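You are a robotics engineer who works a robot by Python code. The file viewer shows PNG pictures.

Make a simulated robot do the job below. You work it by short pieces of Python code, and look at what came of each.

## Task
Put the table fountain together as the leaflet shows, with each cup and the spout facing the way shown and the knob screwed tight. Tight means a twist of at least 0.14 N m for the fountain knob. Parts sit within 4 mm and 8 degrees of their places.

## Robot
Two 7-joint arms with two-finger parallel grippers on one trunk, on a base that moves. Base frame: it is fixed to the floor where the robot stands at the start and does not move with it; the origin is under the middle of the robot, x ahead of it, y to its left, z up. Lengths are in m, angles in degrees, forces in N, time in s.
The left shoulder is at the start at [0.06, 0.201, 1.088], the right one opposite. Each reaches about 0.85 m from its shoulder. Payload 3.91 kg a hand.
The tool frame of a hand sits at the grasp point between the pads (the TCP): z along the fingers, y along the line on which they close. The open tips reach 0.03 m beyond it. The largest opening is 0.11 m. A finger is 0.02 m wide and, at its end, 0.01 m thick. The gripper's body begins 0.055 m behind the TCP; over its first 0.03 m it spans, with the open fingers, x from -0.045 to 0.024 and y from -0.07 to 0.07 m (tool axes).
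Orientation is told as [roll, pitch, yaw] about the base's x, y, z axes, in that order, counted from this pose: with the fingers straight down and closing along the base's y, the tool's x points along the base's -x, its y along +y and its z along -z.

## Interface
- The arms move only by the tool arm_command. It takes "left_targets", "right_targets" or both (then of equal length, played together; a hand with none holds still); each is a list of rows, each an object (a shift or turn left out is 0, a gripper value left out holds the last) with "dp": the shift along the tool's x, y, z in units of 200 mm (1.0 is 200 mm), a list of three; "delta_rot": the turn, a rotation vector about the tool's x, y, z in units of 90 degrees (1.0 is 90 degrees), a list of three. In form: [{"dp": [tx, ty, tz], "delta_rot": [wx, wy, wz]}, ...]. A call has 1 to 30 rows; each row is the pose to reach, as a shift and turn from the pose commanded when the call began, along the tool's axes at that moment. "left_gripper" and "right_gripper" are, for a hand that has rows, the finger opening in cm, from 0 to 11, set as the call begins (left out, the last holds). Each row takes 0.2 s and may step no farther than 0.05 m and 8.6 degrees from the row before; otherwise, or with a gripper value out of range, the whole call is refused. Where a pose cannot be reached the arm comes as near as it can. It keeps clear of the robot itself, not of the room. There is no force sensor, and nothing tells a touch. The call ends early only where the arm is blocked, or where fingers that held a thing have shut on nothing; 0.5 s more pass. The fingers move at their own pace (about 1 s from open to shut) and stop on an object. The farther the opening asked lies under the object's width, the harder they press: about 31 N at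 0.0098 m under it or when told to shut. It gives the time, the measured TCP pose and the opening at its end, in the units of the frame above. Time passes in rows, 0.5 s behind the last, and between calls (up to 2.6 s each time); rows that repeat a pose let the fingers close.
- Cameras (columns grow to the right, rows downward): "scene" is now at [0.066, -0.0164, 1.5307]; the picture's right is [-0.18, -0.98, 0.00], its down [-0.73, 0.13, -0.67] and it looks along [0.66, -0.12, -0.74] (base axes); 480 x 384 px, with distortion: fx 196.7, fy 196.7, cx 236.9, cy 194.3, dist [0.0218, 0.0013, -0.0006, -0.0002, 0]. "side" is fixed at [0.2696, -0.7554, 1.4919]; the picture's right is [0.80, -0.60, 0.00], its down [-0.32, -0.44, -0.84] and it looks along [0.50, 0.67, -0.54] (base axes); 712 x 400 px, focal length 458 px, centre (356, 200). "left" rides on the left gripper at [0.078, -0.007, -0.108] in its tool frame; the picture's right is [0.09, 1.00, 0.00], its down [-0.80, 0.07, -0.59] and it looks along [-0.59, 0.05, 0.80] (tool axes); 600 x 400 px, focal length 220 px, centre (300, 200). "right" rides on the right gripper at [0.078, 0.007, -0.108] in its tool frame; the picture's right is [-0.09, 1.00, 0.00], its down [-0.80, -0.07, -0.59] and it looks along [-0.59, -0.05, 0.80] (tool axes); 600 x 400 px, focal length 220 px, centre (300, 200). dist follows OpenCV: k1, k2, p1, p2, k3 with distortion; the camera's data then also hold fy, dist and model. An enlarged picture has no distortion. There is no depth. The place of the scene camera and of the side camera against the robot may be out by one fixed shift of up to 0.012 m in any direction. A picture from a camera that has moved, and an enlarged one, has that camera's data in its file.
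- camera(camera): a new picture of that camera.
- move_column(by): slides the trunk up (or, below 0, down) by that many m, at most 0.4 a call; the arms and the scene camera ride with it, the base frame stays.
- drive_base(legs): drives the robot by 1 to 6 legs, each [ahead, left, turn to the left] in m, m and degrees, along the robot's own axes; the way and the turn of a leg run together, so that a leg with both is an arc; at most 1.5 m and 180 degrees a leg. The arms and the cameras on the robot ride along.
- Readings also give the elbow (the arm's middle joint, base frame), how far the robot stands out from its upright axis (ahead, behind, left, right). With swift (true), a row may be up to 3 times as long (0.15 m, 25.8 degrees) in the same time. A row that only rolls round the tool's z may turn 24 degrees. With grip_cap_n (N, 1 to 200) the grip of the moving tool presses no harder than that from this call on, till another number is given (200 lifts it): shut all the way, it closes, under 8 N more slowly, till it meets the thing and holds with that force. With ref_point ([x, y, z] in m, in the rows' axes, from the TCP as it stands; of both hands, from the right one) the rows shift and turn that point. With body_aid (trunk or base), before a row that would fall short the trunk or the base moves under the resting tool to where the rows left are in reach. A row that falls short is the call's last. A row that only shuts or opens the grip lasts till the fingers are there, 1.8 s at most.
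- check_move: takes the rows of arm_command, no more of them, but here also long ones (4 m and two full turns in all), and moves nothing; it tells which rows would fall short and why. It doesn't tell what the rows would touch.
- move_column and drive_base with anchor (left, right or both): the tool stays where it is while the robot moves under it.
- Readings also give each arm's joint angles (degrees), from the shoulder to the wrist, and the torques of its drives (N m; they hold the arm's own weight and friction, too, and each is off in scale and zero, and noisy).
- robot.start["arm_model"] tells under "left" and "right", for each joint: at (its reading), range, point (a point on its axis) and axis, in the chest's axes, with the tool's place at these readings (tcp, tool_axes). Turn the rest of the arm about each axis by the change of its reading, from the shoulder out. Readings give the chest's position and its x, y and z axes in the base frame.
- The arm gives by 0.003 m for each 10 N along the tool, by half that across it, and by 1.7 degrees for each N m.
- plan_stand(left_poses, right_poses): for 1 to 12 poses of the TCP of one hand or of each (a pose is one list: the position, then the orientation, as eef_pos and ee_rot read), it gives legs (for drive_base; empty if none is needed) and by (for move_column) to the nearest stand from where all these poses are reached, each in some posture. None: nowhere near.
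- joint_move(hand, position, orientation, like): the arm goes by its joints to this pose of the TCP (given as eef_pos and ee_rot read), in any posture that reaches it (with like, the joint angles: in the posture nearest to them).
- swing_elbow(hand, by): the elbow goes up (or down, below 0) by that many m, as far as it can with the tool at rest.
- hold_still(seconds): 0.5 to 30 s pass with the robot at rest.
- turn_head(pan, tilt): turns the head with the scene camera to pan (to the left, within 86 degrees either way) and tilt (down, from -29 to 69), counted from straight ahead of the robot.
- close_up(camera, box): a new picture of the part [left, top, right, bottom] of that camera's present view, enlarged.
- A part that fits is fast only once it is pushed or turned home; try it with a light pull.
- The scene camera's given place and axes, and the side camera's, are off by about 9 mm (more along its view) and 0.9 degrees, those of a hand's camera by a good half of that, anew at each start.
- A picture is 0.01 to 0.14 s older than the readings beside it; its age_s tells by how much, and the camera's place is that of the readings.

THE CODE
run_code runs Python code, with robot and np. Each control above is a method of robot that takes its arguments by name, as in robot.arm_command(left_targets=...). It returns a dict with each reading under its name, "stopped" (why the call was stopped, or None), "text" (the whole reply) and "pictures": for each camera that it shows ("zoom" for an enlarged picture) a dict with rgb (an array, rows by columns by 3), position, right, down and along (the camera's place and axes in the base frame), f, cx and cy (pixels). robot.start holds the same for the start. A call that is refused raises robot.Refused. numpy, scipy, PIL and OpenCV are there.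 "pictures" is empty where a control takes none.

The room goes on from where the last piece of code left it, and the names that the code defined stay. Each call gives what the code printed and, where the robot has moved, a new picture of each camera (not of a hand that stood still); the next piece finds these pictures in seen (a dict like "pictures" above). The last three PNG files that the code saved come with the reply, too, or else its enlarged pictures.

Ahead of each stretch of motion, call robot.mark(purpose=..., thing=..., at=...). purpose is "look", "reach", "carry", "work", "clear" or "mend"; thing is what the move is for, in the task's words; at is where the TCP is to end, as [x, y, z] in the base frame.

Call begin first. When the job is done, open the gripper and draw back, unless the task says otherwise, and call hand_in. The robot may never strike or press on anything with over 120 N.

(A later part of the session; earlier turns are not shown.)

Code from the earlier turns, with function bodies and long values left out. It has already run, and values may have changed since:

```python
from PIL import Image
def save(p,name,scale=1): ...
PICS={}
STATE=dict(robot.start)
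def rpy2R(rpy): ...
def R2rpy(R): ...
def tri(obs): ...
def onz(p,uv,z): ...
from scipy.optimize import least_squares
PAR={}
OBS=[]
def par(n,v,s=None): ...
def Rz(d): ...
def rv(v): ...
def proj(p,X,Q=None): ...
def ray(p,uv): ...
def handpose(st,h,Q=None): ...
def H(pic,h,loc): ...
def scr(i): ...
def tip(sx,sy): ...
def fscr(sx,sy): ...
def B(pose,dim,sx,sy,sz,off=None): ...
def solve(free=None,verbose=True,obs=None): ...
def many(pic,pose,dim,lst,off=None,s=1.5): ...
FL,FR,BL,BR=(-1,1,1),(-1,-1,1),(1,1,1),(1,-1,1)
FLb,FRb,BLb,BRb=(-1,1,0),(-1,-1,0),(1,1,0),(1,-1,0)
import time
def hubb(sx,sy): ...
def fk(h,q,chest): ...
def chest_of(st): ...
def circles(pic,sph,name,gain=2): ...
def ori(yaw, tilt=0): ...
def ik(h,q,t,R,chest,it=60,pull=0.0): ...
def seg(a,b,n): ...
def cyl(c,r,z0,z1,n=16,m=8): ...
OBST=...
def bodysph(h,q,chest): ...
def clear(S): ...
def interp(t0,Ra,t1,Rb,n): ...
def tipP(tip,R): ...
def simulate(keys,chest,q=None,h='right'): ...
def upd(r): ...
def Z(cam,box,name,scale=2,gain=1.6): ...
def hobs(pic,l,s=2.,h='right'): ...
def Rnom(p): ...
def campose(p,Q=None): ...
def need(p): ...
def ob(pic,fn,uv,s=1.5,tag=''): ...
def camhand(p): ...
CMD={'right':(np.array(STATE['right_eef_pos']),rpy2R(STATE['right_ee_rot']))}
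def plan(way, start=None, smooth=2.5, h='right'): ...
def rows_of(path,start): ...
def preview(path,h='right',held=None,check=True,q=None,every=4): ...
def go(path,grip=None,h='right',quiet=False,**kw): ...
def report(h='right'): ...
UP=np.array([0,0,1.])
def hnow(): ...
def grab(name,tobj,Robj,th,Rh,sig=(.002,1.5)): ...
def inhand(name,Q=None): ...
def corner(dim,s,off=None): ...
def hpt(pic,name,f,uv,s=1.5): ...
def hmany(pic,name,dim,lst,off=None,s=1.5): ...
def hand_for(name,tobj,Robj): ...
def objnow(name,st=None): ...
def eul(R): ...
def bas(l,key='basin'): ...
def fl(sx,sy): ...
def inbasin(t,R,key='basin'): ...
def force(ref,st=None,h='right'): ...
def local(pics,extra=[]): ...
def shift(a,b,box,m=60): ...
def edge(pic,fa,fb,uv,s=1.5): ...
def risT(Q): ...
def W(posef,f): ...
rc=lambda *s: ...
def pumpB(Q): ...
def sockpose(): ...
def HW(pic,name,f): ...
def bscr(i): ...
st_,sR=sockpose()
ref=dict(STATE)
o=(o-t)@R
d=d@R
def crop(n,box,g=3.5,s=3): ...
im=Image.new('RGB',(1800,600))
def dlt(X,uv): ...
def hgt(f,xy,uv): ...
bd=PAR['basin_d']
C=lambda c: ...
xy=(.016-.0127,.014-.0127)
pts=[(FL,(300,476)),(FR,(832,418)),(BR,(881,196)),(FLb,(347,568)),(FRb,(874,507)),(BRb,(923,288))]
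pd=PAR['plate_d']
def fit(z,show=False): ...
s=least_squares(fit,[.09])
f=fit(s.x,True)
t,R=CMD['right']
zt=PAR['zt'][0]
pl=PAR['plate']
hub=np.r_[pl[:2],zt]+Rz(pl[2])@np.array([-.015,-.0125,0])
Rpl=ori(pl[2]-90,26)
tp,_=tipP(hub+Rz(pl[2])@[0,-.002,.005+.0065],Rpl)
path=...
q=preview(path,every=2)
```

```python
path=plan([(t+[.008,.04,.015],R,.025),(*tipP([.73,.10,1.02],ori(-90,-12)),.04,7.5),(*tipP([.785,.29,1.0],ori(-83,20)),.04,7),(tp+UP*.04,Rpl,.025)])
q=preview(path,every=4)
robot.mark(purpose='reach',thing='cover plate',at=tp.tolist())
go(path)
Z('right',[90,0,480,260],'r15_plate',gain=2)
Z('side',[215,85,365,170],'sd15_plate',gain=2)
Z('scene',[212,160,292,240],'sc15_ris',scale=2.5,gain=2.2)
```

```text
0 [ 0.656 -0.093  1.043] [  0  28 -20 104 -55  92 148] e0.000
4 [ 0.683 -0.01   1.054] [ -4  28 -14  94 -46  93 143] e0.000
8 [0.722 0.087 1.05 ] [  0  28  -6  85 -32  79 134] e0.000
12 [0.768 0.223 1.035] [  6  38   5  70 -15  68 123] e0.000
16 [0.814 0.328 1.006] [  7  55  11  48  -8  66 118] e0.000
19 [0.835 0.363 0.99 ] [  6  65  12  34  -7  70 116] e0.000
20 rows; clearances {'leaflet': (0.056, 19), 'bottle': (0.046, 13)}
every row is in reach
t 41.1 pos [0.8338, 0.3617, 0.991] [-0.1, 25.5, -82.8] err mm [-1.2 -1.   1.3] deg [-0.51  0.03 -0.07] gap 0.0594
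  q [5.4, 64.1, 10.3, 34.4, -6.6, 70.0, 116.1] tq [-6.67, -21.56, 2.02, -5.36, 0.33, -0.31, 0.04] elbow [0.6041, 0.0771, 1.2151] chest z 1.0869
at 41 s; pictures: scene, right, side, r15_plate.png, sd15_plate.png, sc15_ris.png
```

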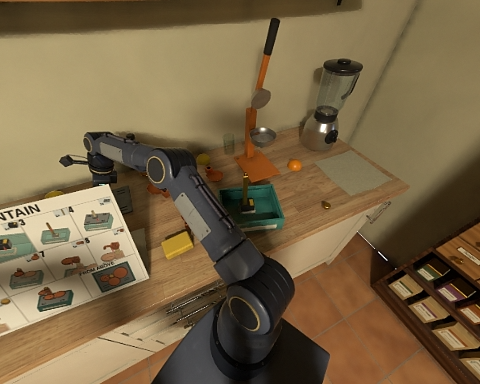

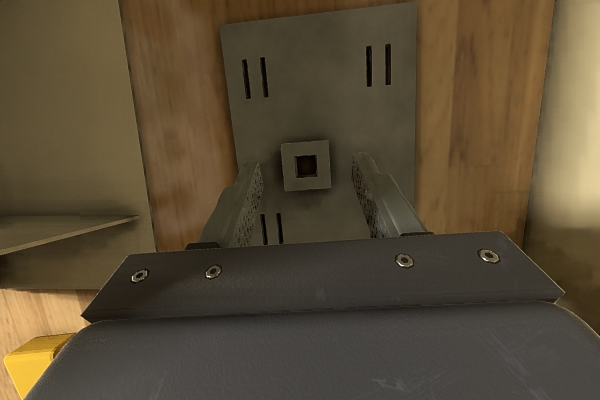

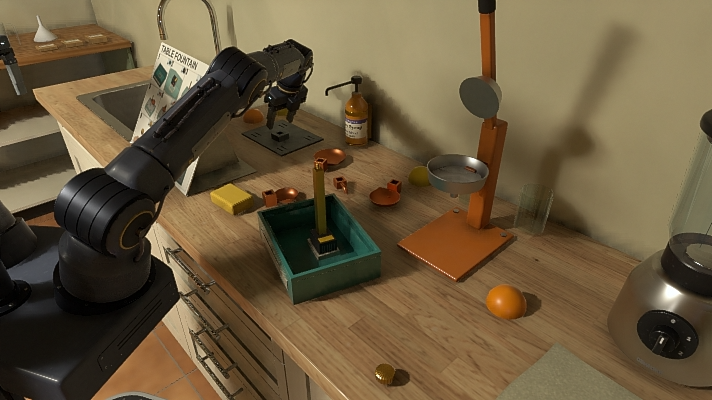

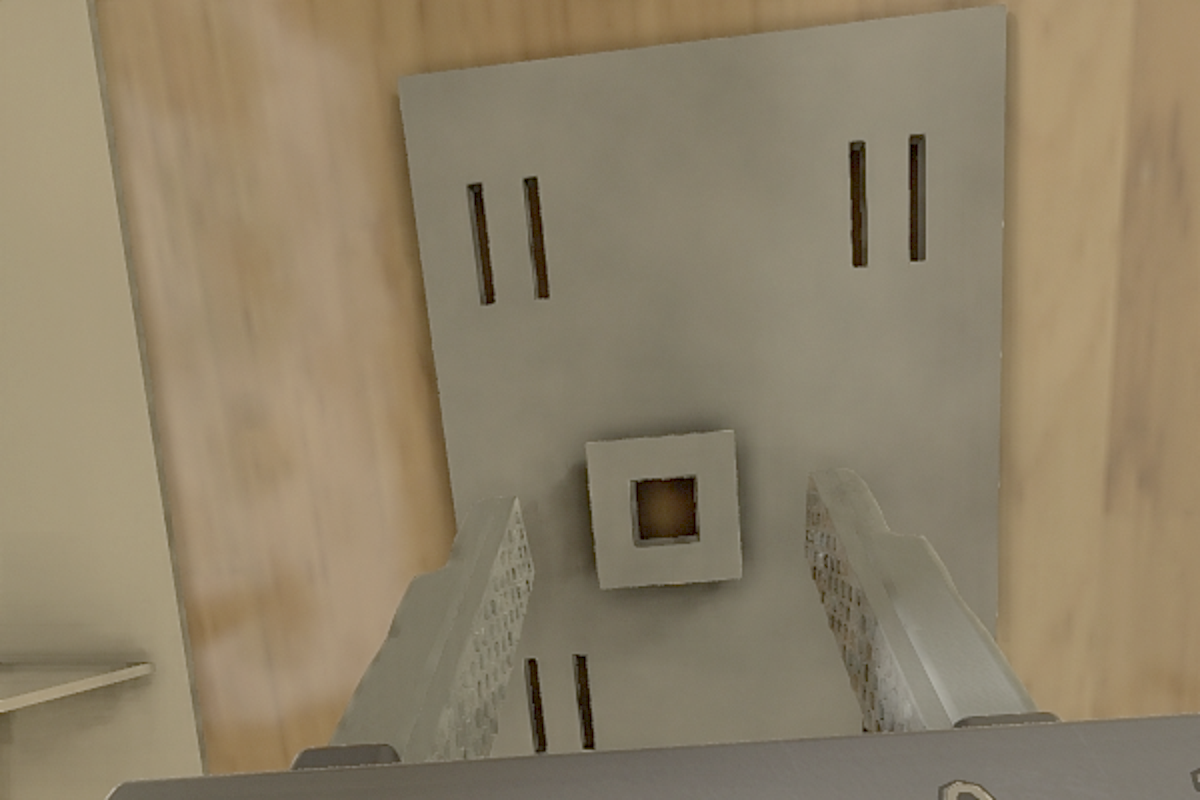

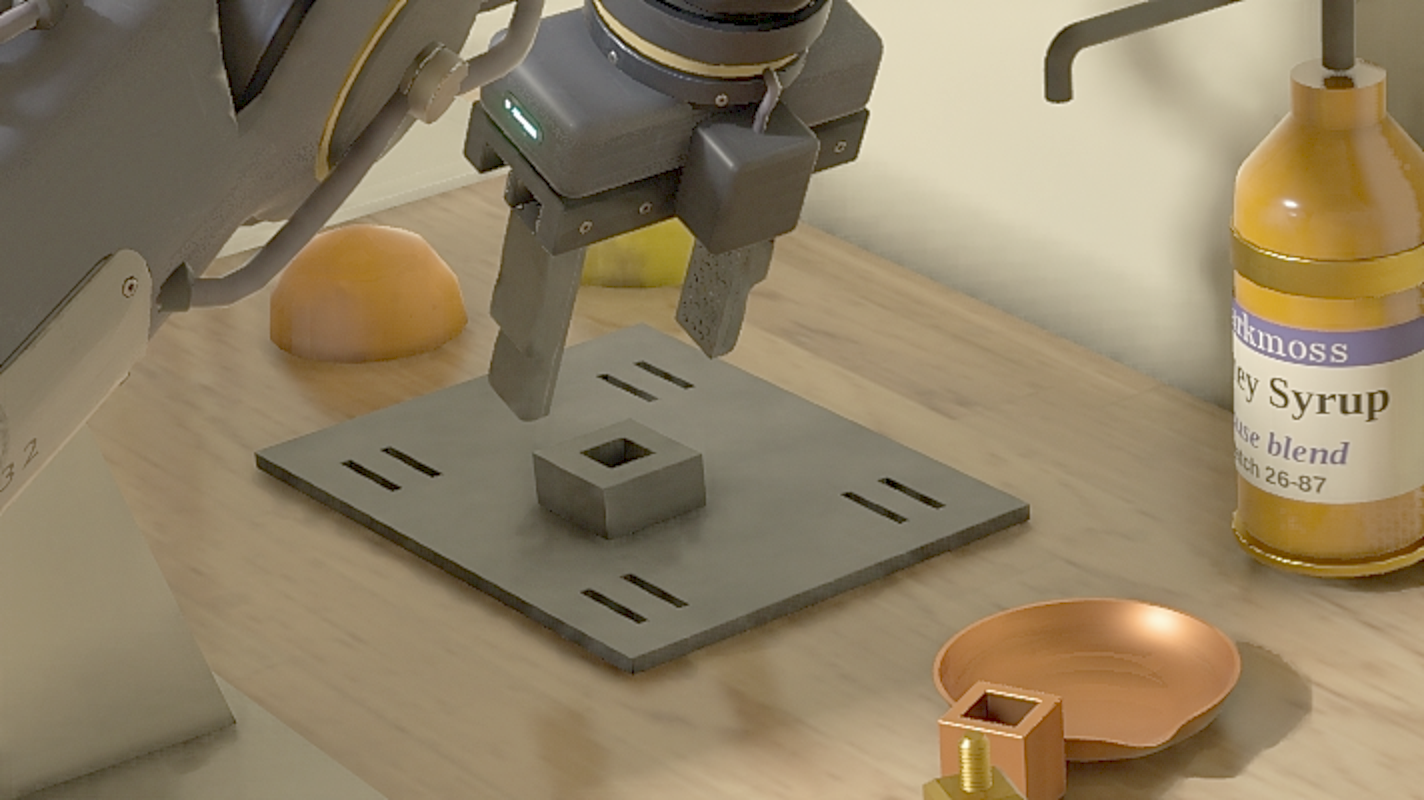

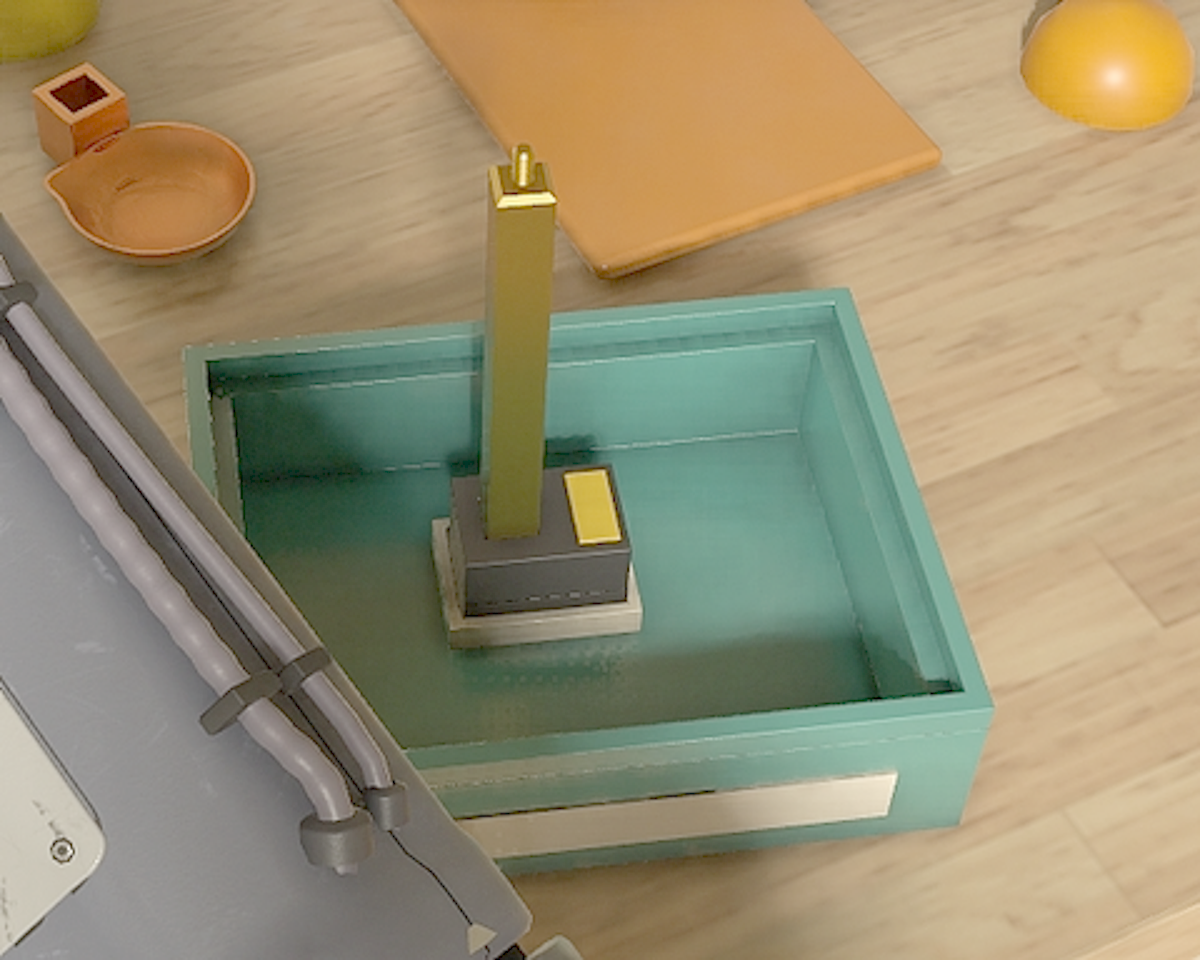

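```python
OBS[:]=[o for o in OBS if (o[0],tuple(o[2].astype(int))) not in [('l_pump',(302,337)),('sc_leafR',(569,341)),('sc_riser',(162,568))]]
many('sc_leafR','plate','plate_d',[(FRb,(569,341))])
many('r15_plate','plate','plate_d',[(FL,(398,77)),(BL,(1006,5))])
many('r15_plate','plate','hub_d',[(FL,(585,442)),(BL,(735,429)),(BR,(742,578)),(FR,(600,590))],'hub_o')
many('r15_plate','plate','phole_d',[(FL,(629,481)),(BL,(697,475)),(BR,(701,541)),(FR,(634,547))],'hub_o')
hobs('sd15_plate',[(bscr(-2),(586,228)),(bscr(-1),(645,209)),(bscr(2),(840,146)),(tip(1,1),(675,318)),(tip(-1,1),(712,359))],1.5)
par('risB',[.016,.014,.0243,0,0,0])
def risB(Q):
    b=Q['basin'];p=Q['risB'];return np.array([b[0],b[1],Q['zt'][0]])+Rz(b[2])@p[:3],Rz(b[2])@rv(p[3:])
many('sc15_ris','basin','basin_d',[(BL,(184,346)),(BR,(849,288)),(FR,(995,707)),(FRb,(960,825))],s=2)
many('sc15_ris','basin','frame_d',[(BL,(431,520)),(FL,(448,626)),(FR,(642,609))],'frame_o',s=2)
many('sc15_ris','cupM','cupM_d',[(FR,(32,90)),(FL,(88,61)),(BL,(127,95)),(BR,(71,125))],s=2)
for c,uv in [((-1,1,1),(496,208)),((-1,-1,1),(557,204)),((1,1,1),(488,170))]: ob('sc15_ris',W(risB,rc(*c)),uv,1.5)
edge('sc15_ris',W(risB,rc(-1,1,0)),W(risB,rc(-1,1,1)),(487,537));edge('sc15_ris',W(risB,rc(-1,-1,0)),W(risB,rc(-1,-1,1)),(540,530))
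Z('side',[265,150,385,218],'sd15_ris',gain=2)
Z('side',[265,190,385,258],'sd15_ris2',gain=2)
```

```text
at 41 s; pictures: sd15_ris.png, sd15_ris2.png
```

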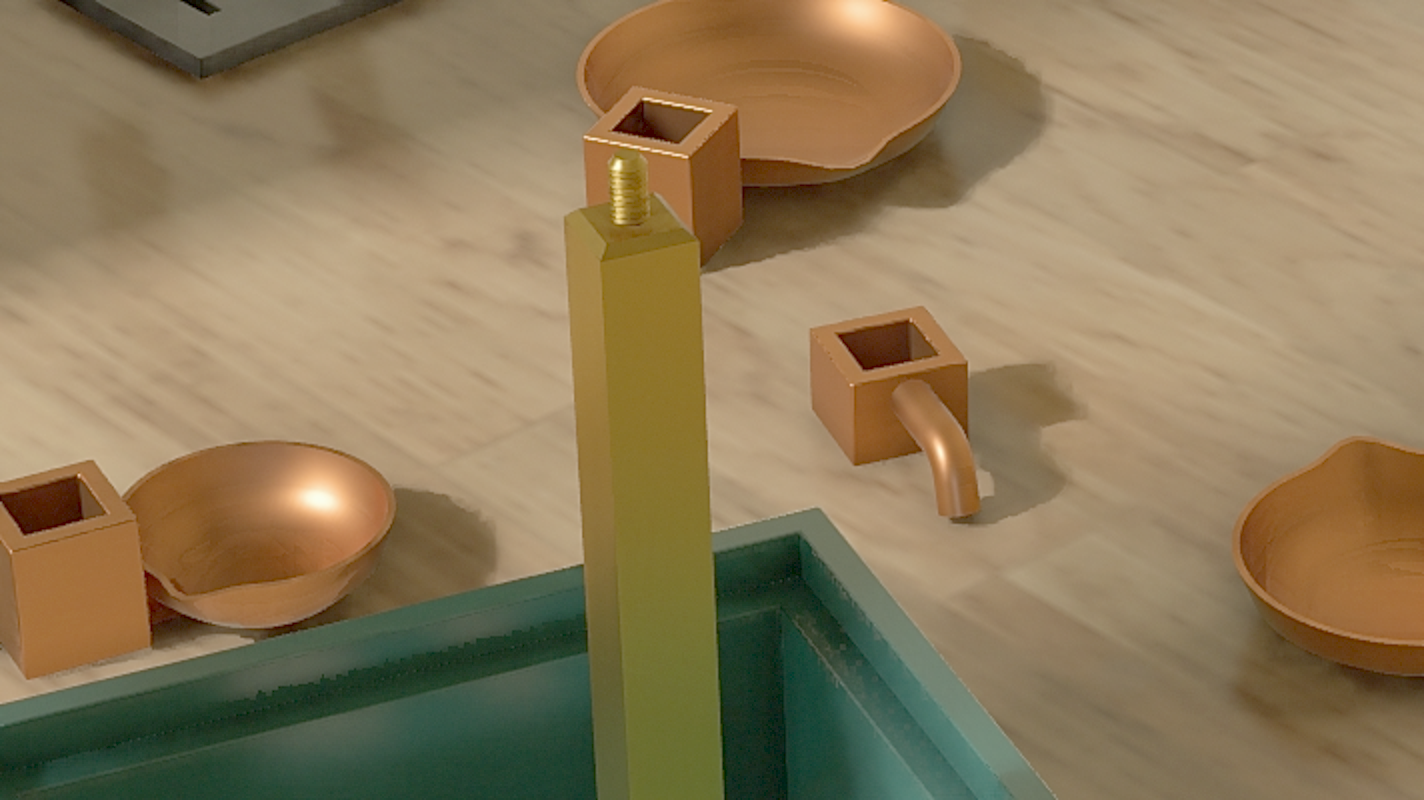

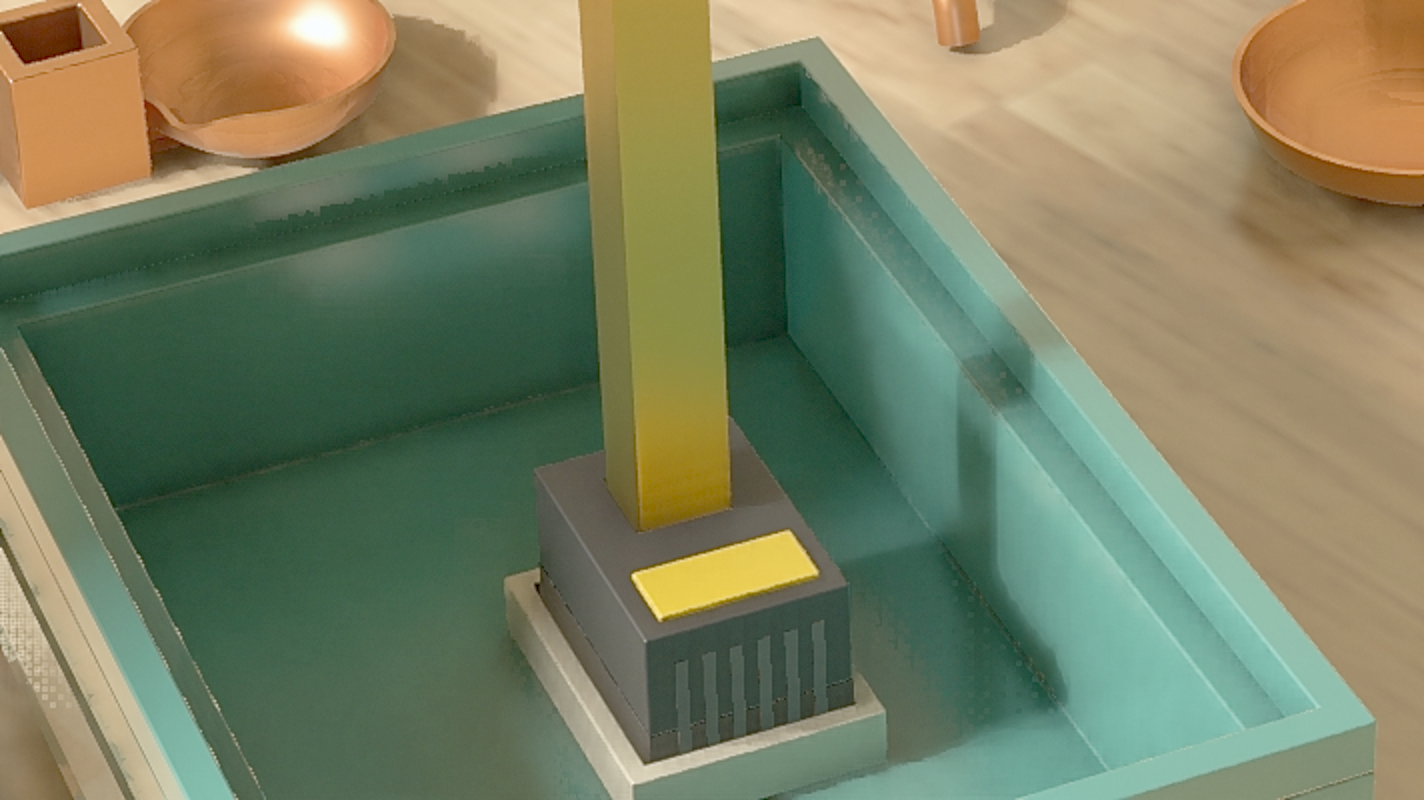

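```python
for c,uv in [((-1,1,1),(564,218)),((-1,-1,1),(601,262)),((1,-1,1),(700,240))]: ob('sd15_ris',W(risB,rc(*c)),uv,1.5)
for c,uv in [((-1,1),(606,470)),((-1,-1),(639,525)),((1,-1),(730,500))]: edge('sd15_ris2',W(risB,rc(*c,0)),W(risB,rc(*c,1)),uv)
ob('sd15_ris',W(risB,lambda Q:(0,0,Q['stud'][0])),(627,153))
t0=time.time();solve(verbose=False);print(time.time()-t0);hnow()
for k in['zt','basin','basin_i','plate','plate_d','hub_o','hub_d','phole_d','risB','ris_d','stud','cam_right']:print(k,PAR[k])
def ristop(): t,R=risB(PAR);return t+R[:,2]*PAR['ris_d'][1],R
print(ristop()[0],inbasin(*ristop()))
```

```text
rms 0.5654068939634587
15.014330863952637
true hand [0.8344 0.3621 0.9905] [ -0.0603  25.4908 -82.6477] minus cmd mm [-0.6 -0.7  0.8] [-0.51 -0.01  0.07]
zt [0.9113]
basin [  0.6301  -0.1362 -11.851 ]
basin_i [0.078  0.103  0.0606]
plate [0.8461 0.3917 7.2191]
plate_d [0.0764 0.1019 0.0053]
hub_o [-0.0154 -0.0133]
hub_d [0.019  0.0225]
phole_d [0.0085 0.0227]
risB [ 0.0162  0.013   0.0244 -0.1646  0.1514  0.2737]
ris_d [0.008  0.1576]
stud [0.1704]
cam_right [-0.0036  0.0011  0.0099 -0.0178 -0.1971  0.1447]
[ 0.6492 -0.1264  1.0932] (array([0.0166, 0.0135, 0.1819]), array([-0.1643,  0.1518,  0.2735]))
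at 41 s; pictures: none, as the robot has not moved
```

```python
CMD['right']=hnow();zt=PAR['zt'][0];pl=PAR['plate'];hub=np.r_[pl[:2],zt]+Rz(pl[2])@np.r_[PAR['hub_o'],0]
Rpl=ori(pl[2]-90,26);tp,_=tipP(hub+Rz(pl[2])@[0,-.001,.011],Rpl)
go(plan([(tp,Rpl,.018)],smooth=2));ref=dict(STATE)
go([CMD['right']],grip=0);print(force(ref))
Z('right',[180,70,435,240],'r16_plate',gain=2.2)
Z('side',[215,85,365,170],'sd16_plate',gain=2)
```

```text
true hand [0.8344 0.3621 0.9905] [ -0.0603  25.4908 -82.6477] minus cmd mm [-0.6 -0.7  0.8] [-0.51 -0.01  0.07]
t 42.6 pos [0.8333, 0.362, 0.948] [0.2, 26.4, -82.4] err mm [-0.9 -0.5 -1.2] deg [ 0.42 -0.13  0.29] gap 0.0594
  q [7.3, 65.8, 10.4, 38.7, -6.0, 63.6, 114.2] tq [-6.52, -20.57, 2.4, -5.72, 0.38, -0.16, -0.03] elbow [0.6105, 0.0737, 1.2066] chest z 1.0869
t 43.5 pos [0.8341, 0.3619, 0.9481] [0.2, 26.2, -82.6] err mm [-0.1 -0.6 -1.1] deg [ 0.22 -0.15  0.09] gap 0.0379
  q [7.2, 66.0, 10.4, 38.3, -6.0, 63.9, 114.2] tq [-6.59, -21.56, 2.33, -5.86, 0.34, -0.4, 0.02] elbow [0.61, 0.0748, 1.2051] chest z 1.0869
[-1.  -0.2 -0.6]
at 44 s; pictures: scene, right, side, r16_plate.png, sd16_plate.png
```

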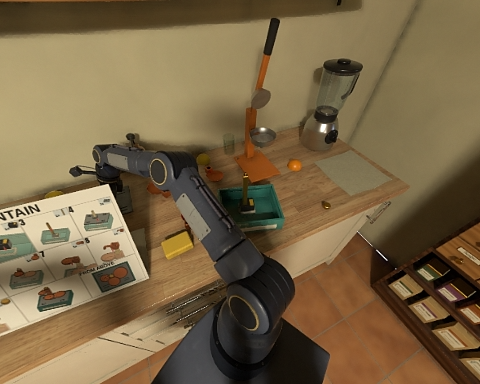

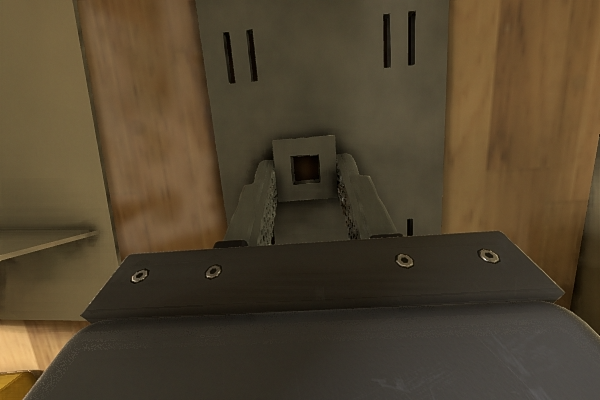

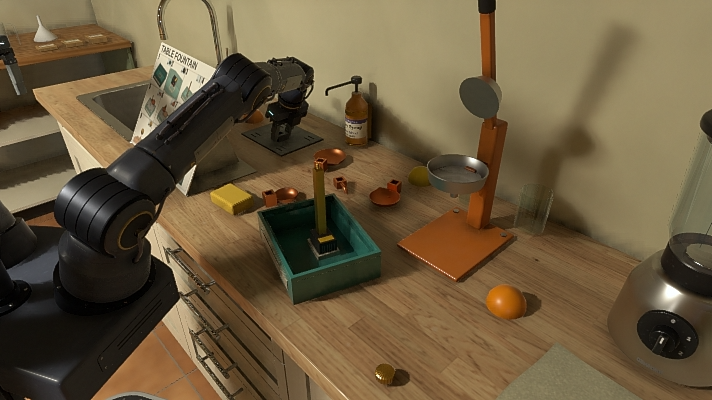

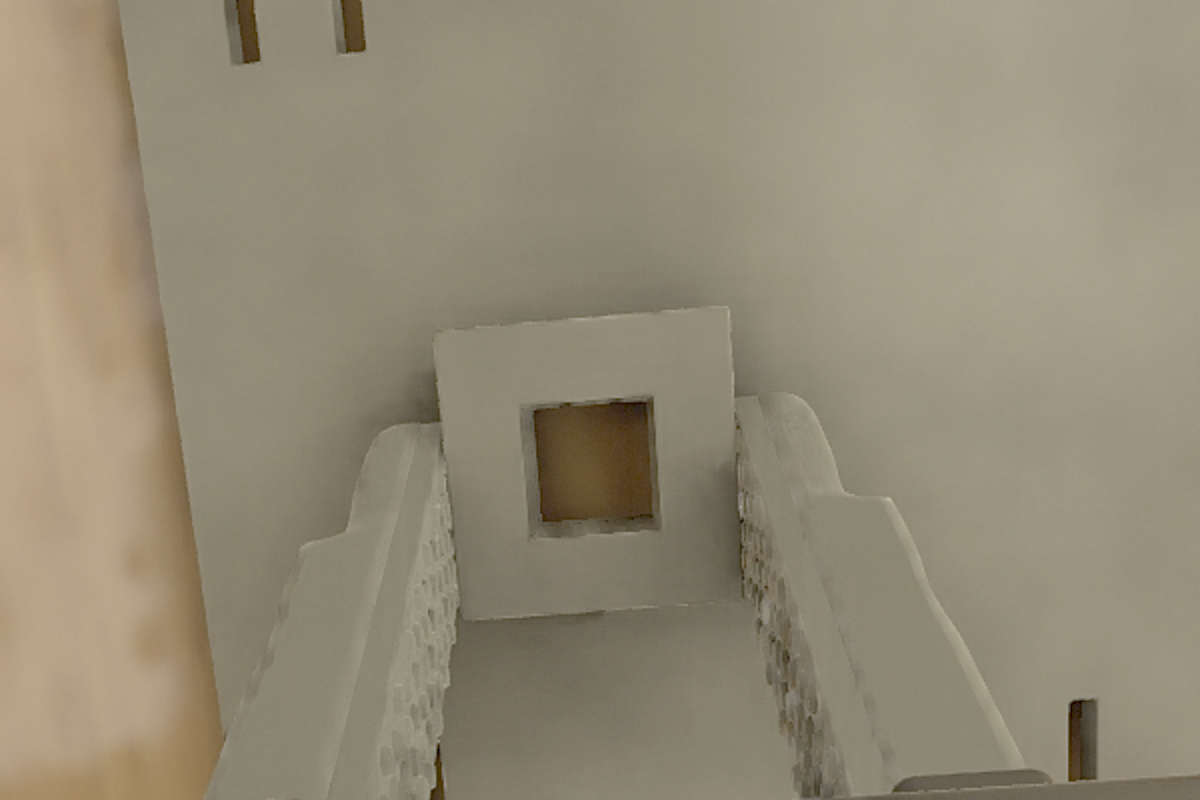

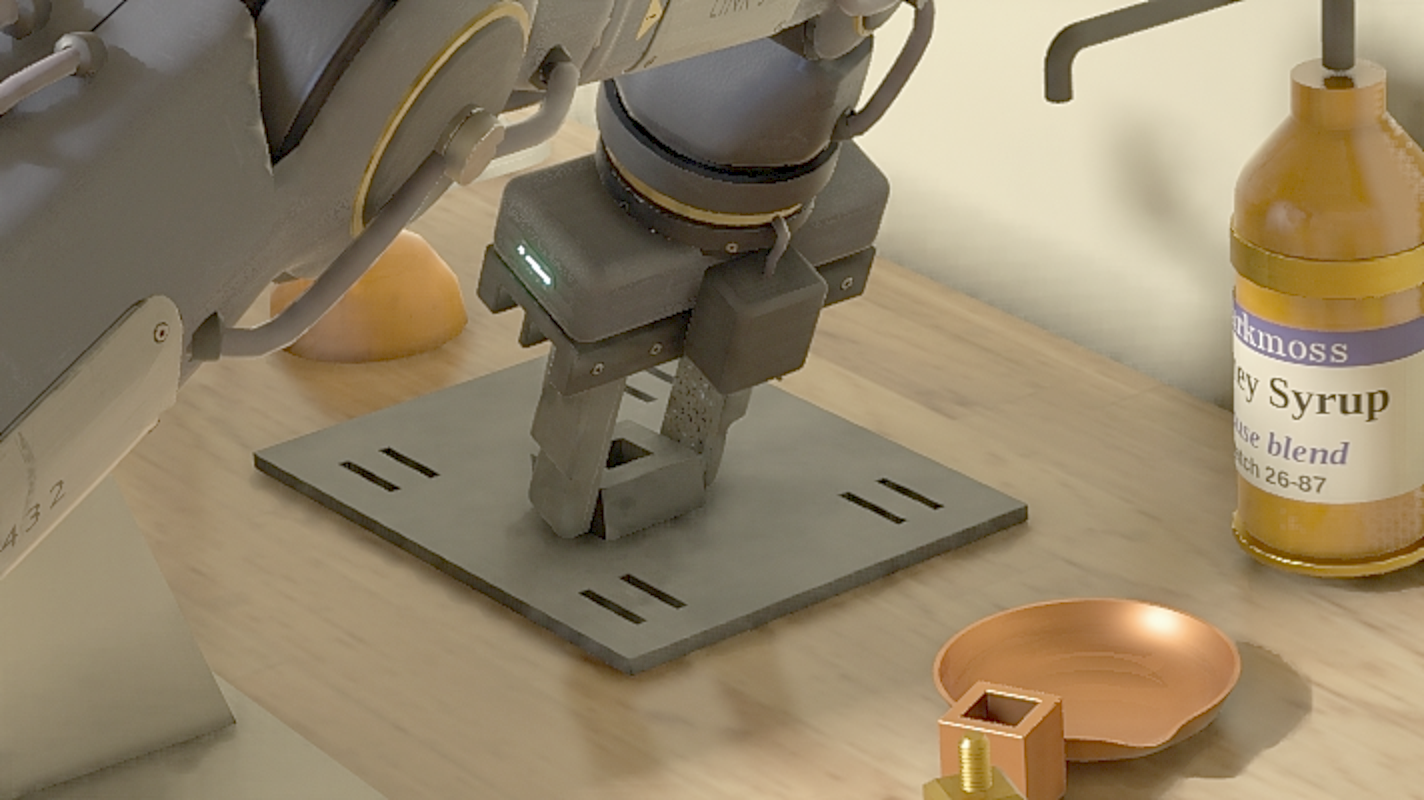

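```python
grab('g_pl',hub,Rz(pl[2]),tp,Rpl,sig=(.002,.5))
pc=lambda *s:(lambda Q:corner('plate_d',s)(Q)-np.r_[Q['hub_o'],0])
hmany('r16_plate','g_pl','hub_d',[(FL,(433,333)),(BL,(730,306)),(FR,(462,621))],s=2)
hmany('r16_plate','g_pl','phole_d',[(FL,(519,405)),(BL,(654,395)),(BR,(661,530)),(FR,(529,539)),(FRb,(541,522)),(BRb,(655,515))],s=2)
for c,uv in [(FL,(253,455)),(FR,(631,657)),(BR,(1028,505)),(FRb,(632,675)),(BRb,(1028,520))]: hpt('sd16_plate','g_pl',pc(*c),uv)
hobs('sd16_plate',[(bscr(-2),(598,370)),(bscr(-1),(656,349)),(bscr(2),(847,284))],1.5)
local(['r16_plate','sd16_plate'],['g_pl']);hnow();t,R=objnow('g_pl');print(t,eul(R))
rtop,rR=ristop();ya=PAR['basin'][2]+180
HP=lambda p,y:hand_for('g_pl',p,Rz(y))
path=plan([(*HP(hub+[-.008,-.005,.055],pl[2]),.02),(*HP([.785,.25,1.0],7),.03),(*HP([.735,.10,1.065],17),.035),(*HP([.66,.03,1.135],55),.03,7.5),(*HP([.615,-.05,1.135],100),.03,7.5),(*HP([*rtop[:2],1.13],ya),.03,7.5),(*HP([*rtop[:2],1.112],ya),.012)])
gt,gR=inhand('g_pl');held=np.array([[*(gt+gR@pc(a,b,.5)(PAR)),.003] for a in np.linspace(-1,1,13) for b in np.linspace(-1,1,17)])
OBST['riser']=seg(rtop-UP*.14,rtop+UP*.013,30)
preview(path[:-4],held=held,every=3)
print([clear(np.c_[held[:,:3]@R.T+t,held[:,3]])['riser'] for t,R in path])
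print(robot.check_move(right_targets=rows_of(path[::2]+path[-1:],CMD['right']))['text'])
```

```text
g_pl [-0.0036 -0.      0.0398  0.1349 -0.4553  0.2296] +- [0.0002 0.0001 0.0003 0.1986 0.1804 0.1381]
rms 0.5384899718008995
true hand [0.8337 0.3622 0.9482] [  0.1829  26.176  -82.6006] minus cmd mm [-0.6 -0.3 -1. ] [ 0.2  -0.14  0.1 ]
[0.8319 0.3764 0.9109] [-0.2791  0.0576  7.1713]
0 [0.834 0.362 0.953] [  7  66  10  37  -6  65 115] e0.000
3 [0.825 0.35  0.999] [  6  60  11  42  -6  67 116] e0.000
6 [0.801 0.279 1.025] [ 12  45  12  61  -4  62 113] e0.000
9 [0.774 0.195 1.055] [ 21  33  14  74  -2  63 105] e0.000
12 [0.745 0.106 1.094] [31 21 15 80  2 72 91] e0.000
15 [0.708 0.057 1.134] [36 16 18 79  2 87 72] e0.000
18 [0.672 0.02  1.169] [ 38  13  20  77  -2 101  53] e0.000
21 [ 0.65  -0.014  1.172] [ 39  11  21  79  -9 108  31] e0.000
24 [ 0.632 -0.046  1.172] [ 41   8  23  82 -18 110   9] e0.000
27 [ 0.637 -0.068  1.171] [ 41   8  25  84 -28 109 -12] e0.000
30 [ 0.644 -0.089  1.169] [ 42   5  26  88 -36 105 -33] e0.000
32 [ 0.649 -0.103  1.168] [ 43   3  26  91 -40  99 -48] e0.000
33 rows; clearances {'leaflet': (0.051, 9), 'bottle': (0.027, 7), 'riser': (0.025, 30)}
every row is in reach
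[0.427, 0.424, 0.421, 0.412, 0.392, 0.365, 0.337, 0.309, 0.279, 0.247, 0.215, 0.183, 0.153, 0.128, 0.111, 0.098, 0.087, 0.08, 0.076, 0.07, 0.063, 0.055, 0.048, 0.04, 0.035, 0.031, 0.028, 0.028, 0.027, 0.026, 0.025, 0.026, 0.025, 0.022, 0.015, 0.008, 0.006]
every row is in reach
at 44 s; pictures: scene, side
```

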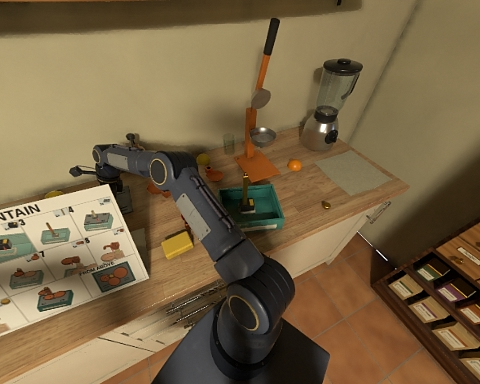

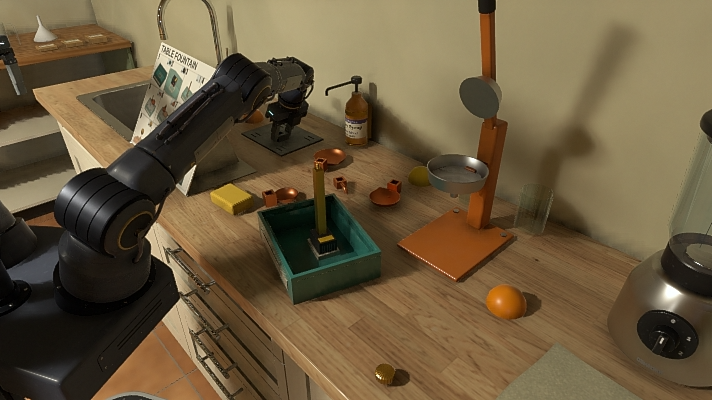

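```python
robot.mark(purpose='carry',thing='cover plate',at=HP([*rtop[:2],zt+.0507],ya)[0].tolist())
path=plan([(*HP(hub+[-.010,-.003,.055],pl[2]),.02),(*HP([.775,.27,1.0],7),.03),(*HP([.735,.10,1.065],17),.035)])
preview(path,held=held,check=False,every=20)
go(path);print(force(ref))
Z('right',[180,70,435,240],'r17_plate',gain=2.2)
Z('side',[150,40,420,192],'sd17_plate',gain=2)
```

```text
0 [0.833 0.362 0.953] [  7  66  10  37  -6  65 115] e0.000
14 [0.739 0.086 1.102] [33 19 15 81  3 74 88] e0.000
15 rows; clearances {'leaflet': (0.043, 9), 'bottle': (0.036, 0)}
t 47.5 pos [0.7379, 0.0857, 1.0996] [0.4, 26.6, -72.9] err mm [-1.3 -0.4 -2.7] deg [ 0.18 -0.09 -0.22] gap 0.0379
  q [32.4, 18.9, 14.2, 81.8, 3.3, 73.3, 87.1] tq [-4.16, -14.9, 3.5, -6.59, 0.8, -0.04, 0.03] elbow [0.4841, -0.1164, 1.3695] chest z 1.0875
[ 0.5 -3.3  3.6]
at 48 s; pictures: scene, right, side, r17_plate.png, sd17_plate.png
```

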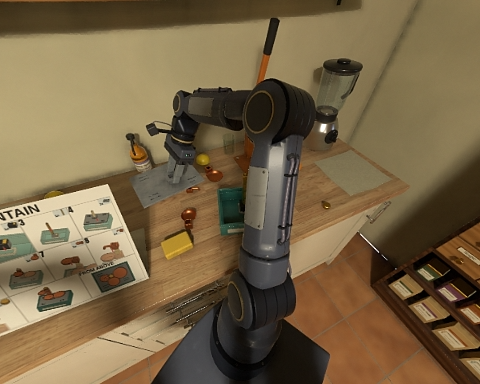

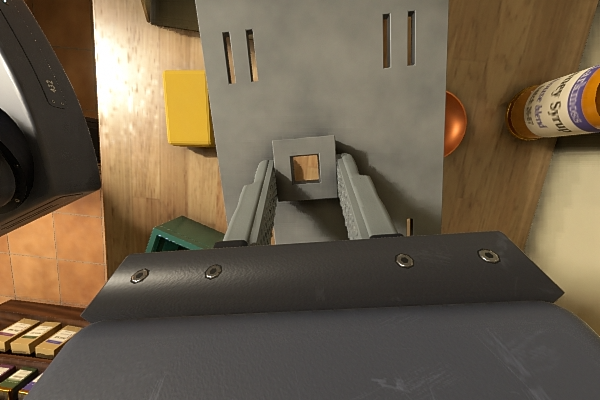

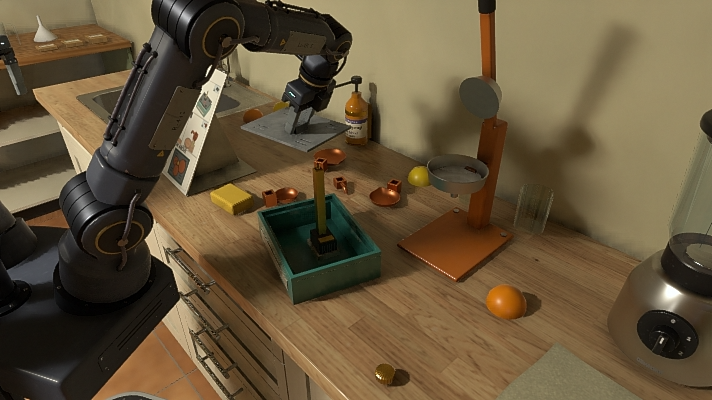

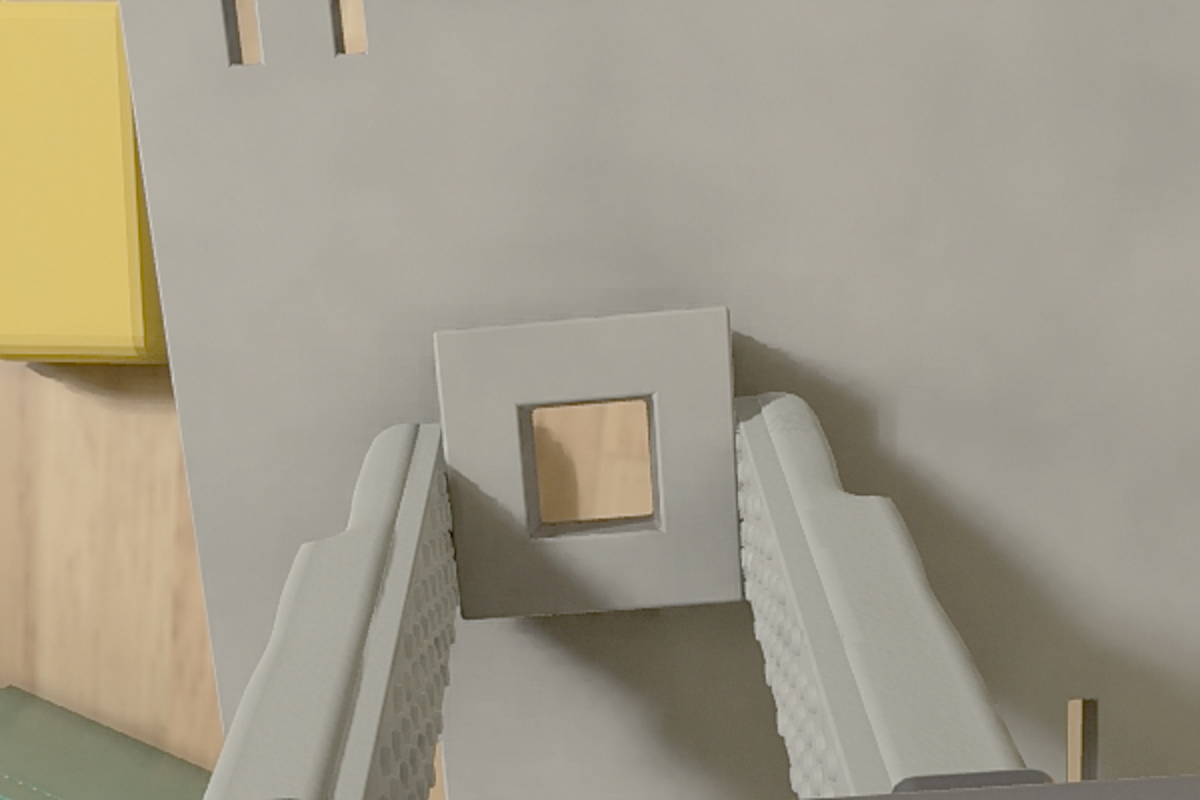

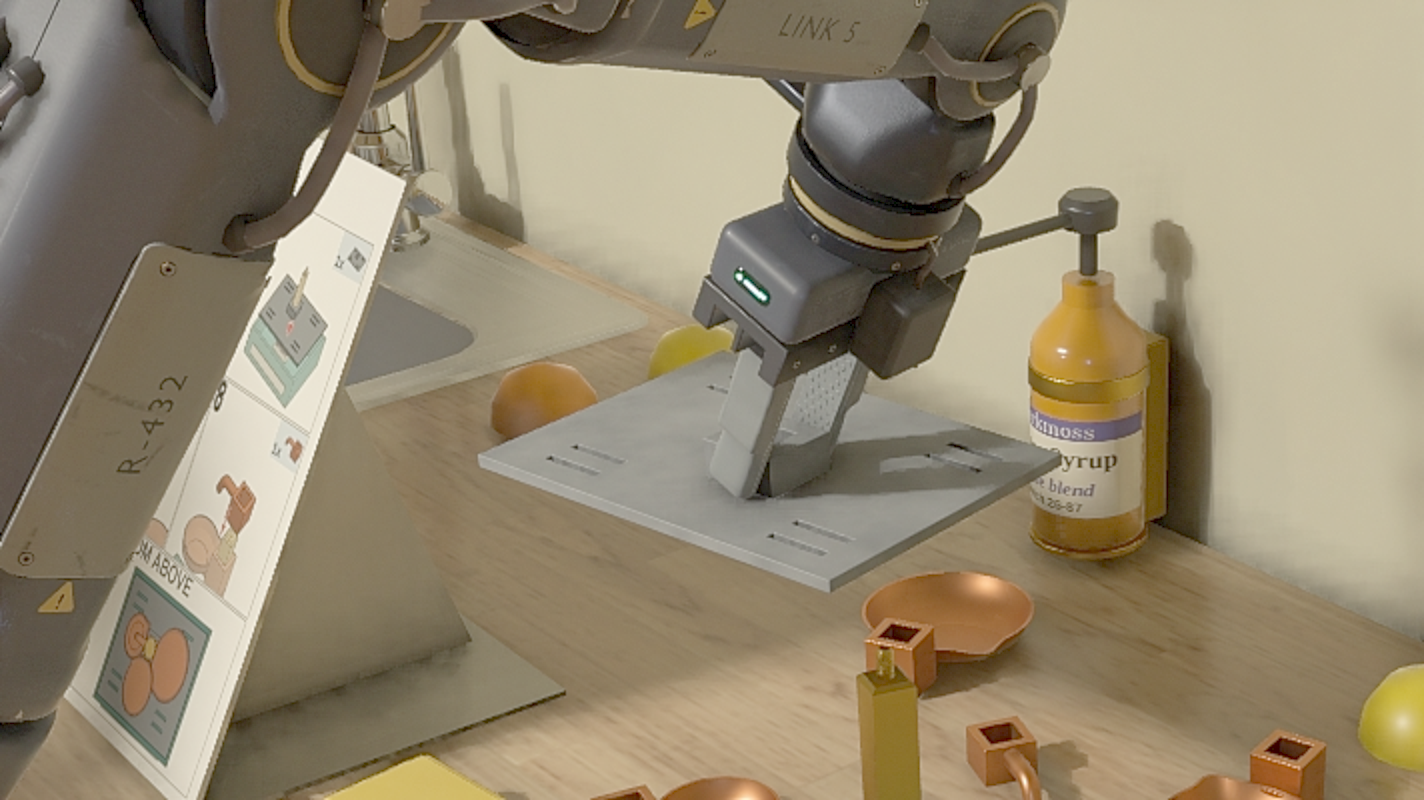

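```python
path=plan([(*HP([.66,.035,1.135],55),.03,7.5),(*HP([.615,-.05,1.135],100),.03,7.5),(*HP([*rtop[:2],1.13],ya),.03,7.5),(*HP(rtop+UP*.009,ya),.009)])
preview(path,check=True,every=6)
go(path)
Z('right',[240,115,375,205],'r18_plate',gain=2.0)
Z('side',[230,110,410,230],'sd18_plate',gain=2)
Z('scene',[190,130,310,226],'sc18_plate',scale=2.5,gain=2)
```

```text
0 [0.736 0.084 1.105] [32 19 14 81  3 75 86] e0.000
6 [0.668 0.019 1.171] [ 36  13  19  77  -3 102  50] e0.000
12 [ 0.632 -0.051  1.172] [ 40   8  22  83 -20 110   5] e0.000
18 [ 0.646 -0.093  1.169] [ 41   5  25  89 -37 103 -37] e0.000
24 [ 0.652 -0.112  1.141] [ 43   1  24  97 -42  91 -55] e0.000
25 [ 0.652 -0.112  1.139] [ 43   2  24  97 -42  90 -55] e0.000
26 rows; clearances {'riser': (0.078, 25)}
every row is in reach
t 53.0 pos [0.6509, -0.1125, 1.1357] [0.3, 26.1, 78.7] err mm [-1.3 -0.3 -3.8] deg [ 0.36 -0.03  0.27] gap 0.0379
  q [39.2, 1.2, 19.5, 98.3, -41.7, 89.3, -55.0] tq [-1.94, -10.97, 1.98, -6.03, -0.77, 0.45, -0.01] elbow [0.3875, -0.1317, 1.404] chest z 1.0875
at 53 s; pictures: scene, right, side, r18_plate.png, sd18_plate.png, sc18_plate.png
```

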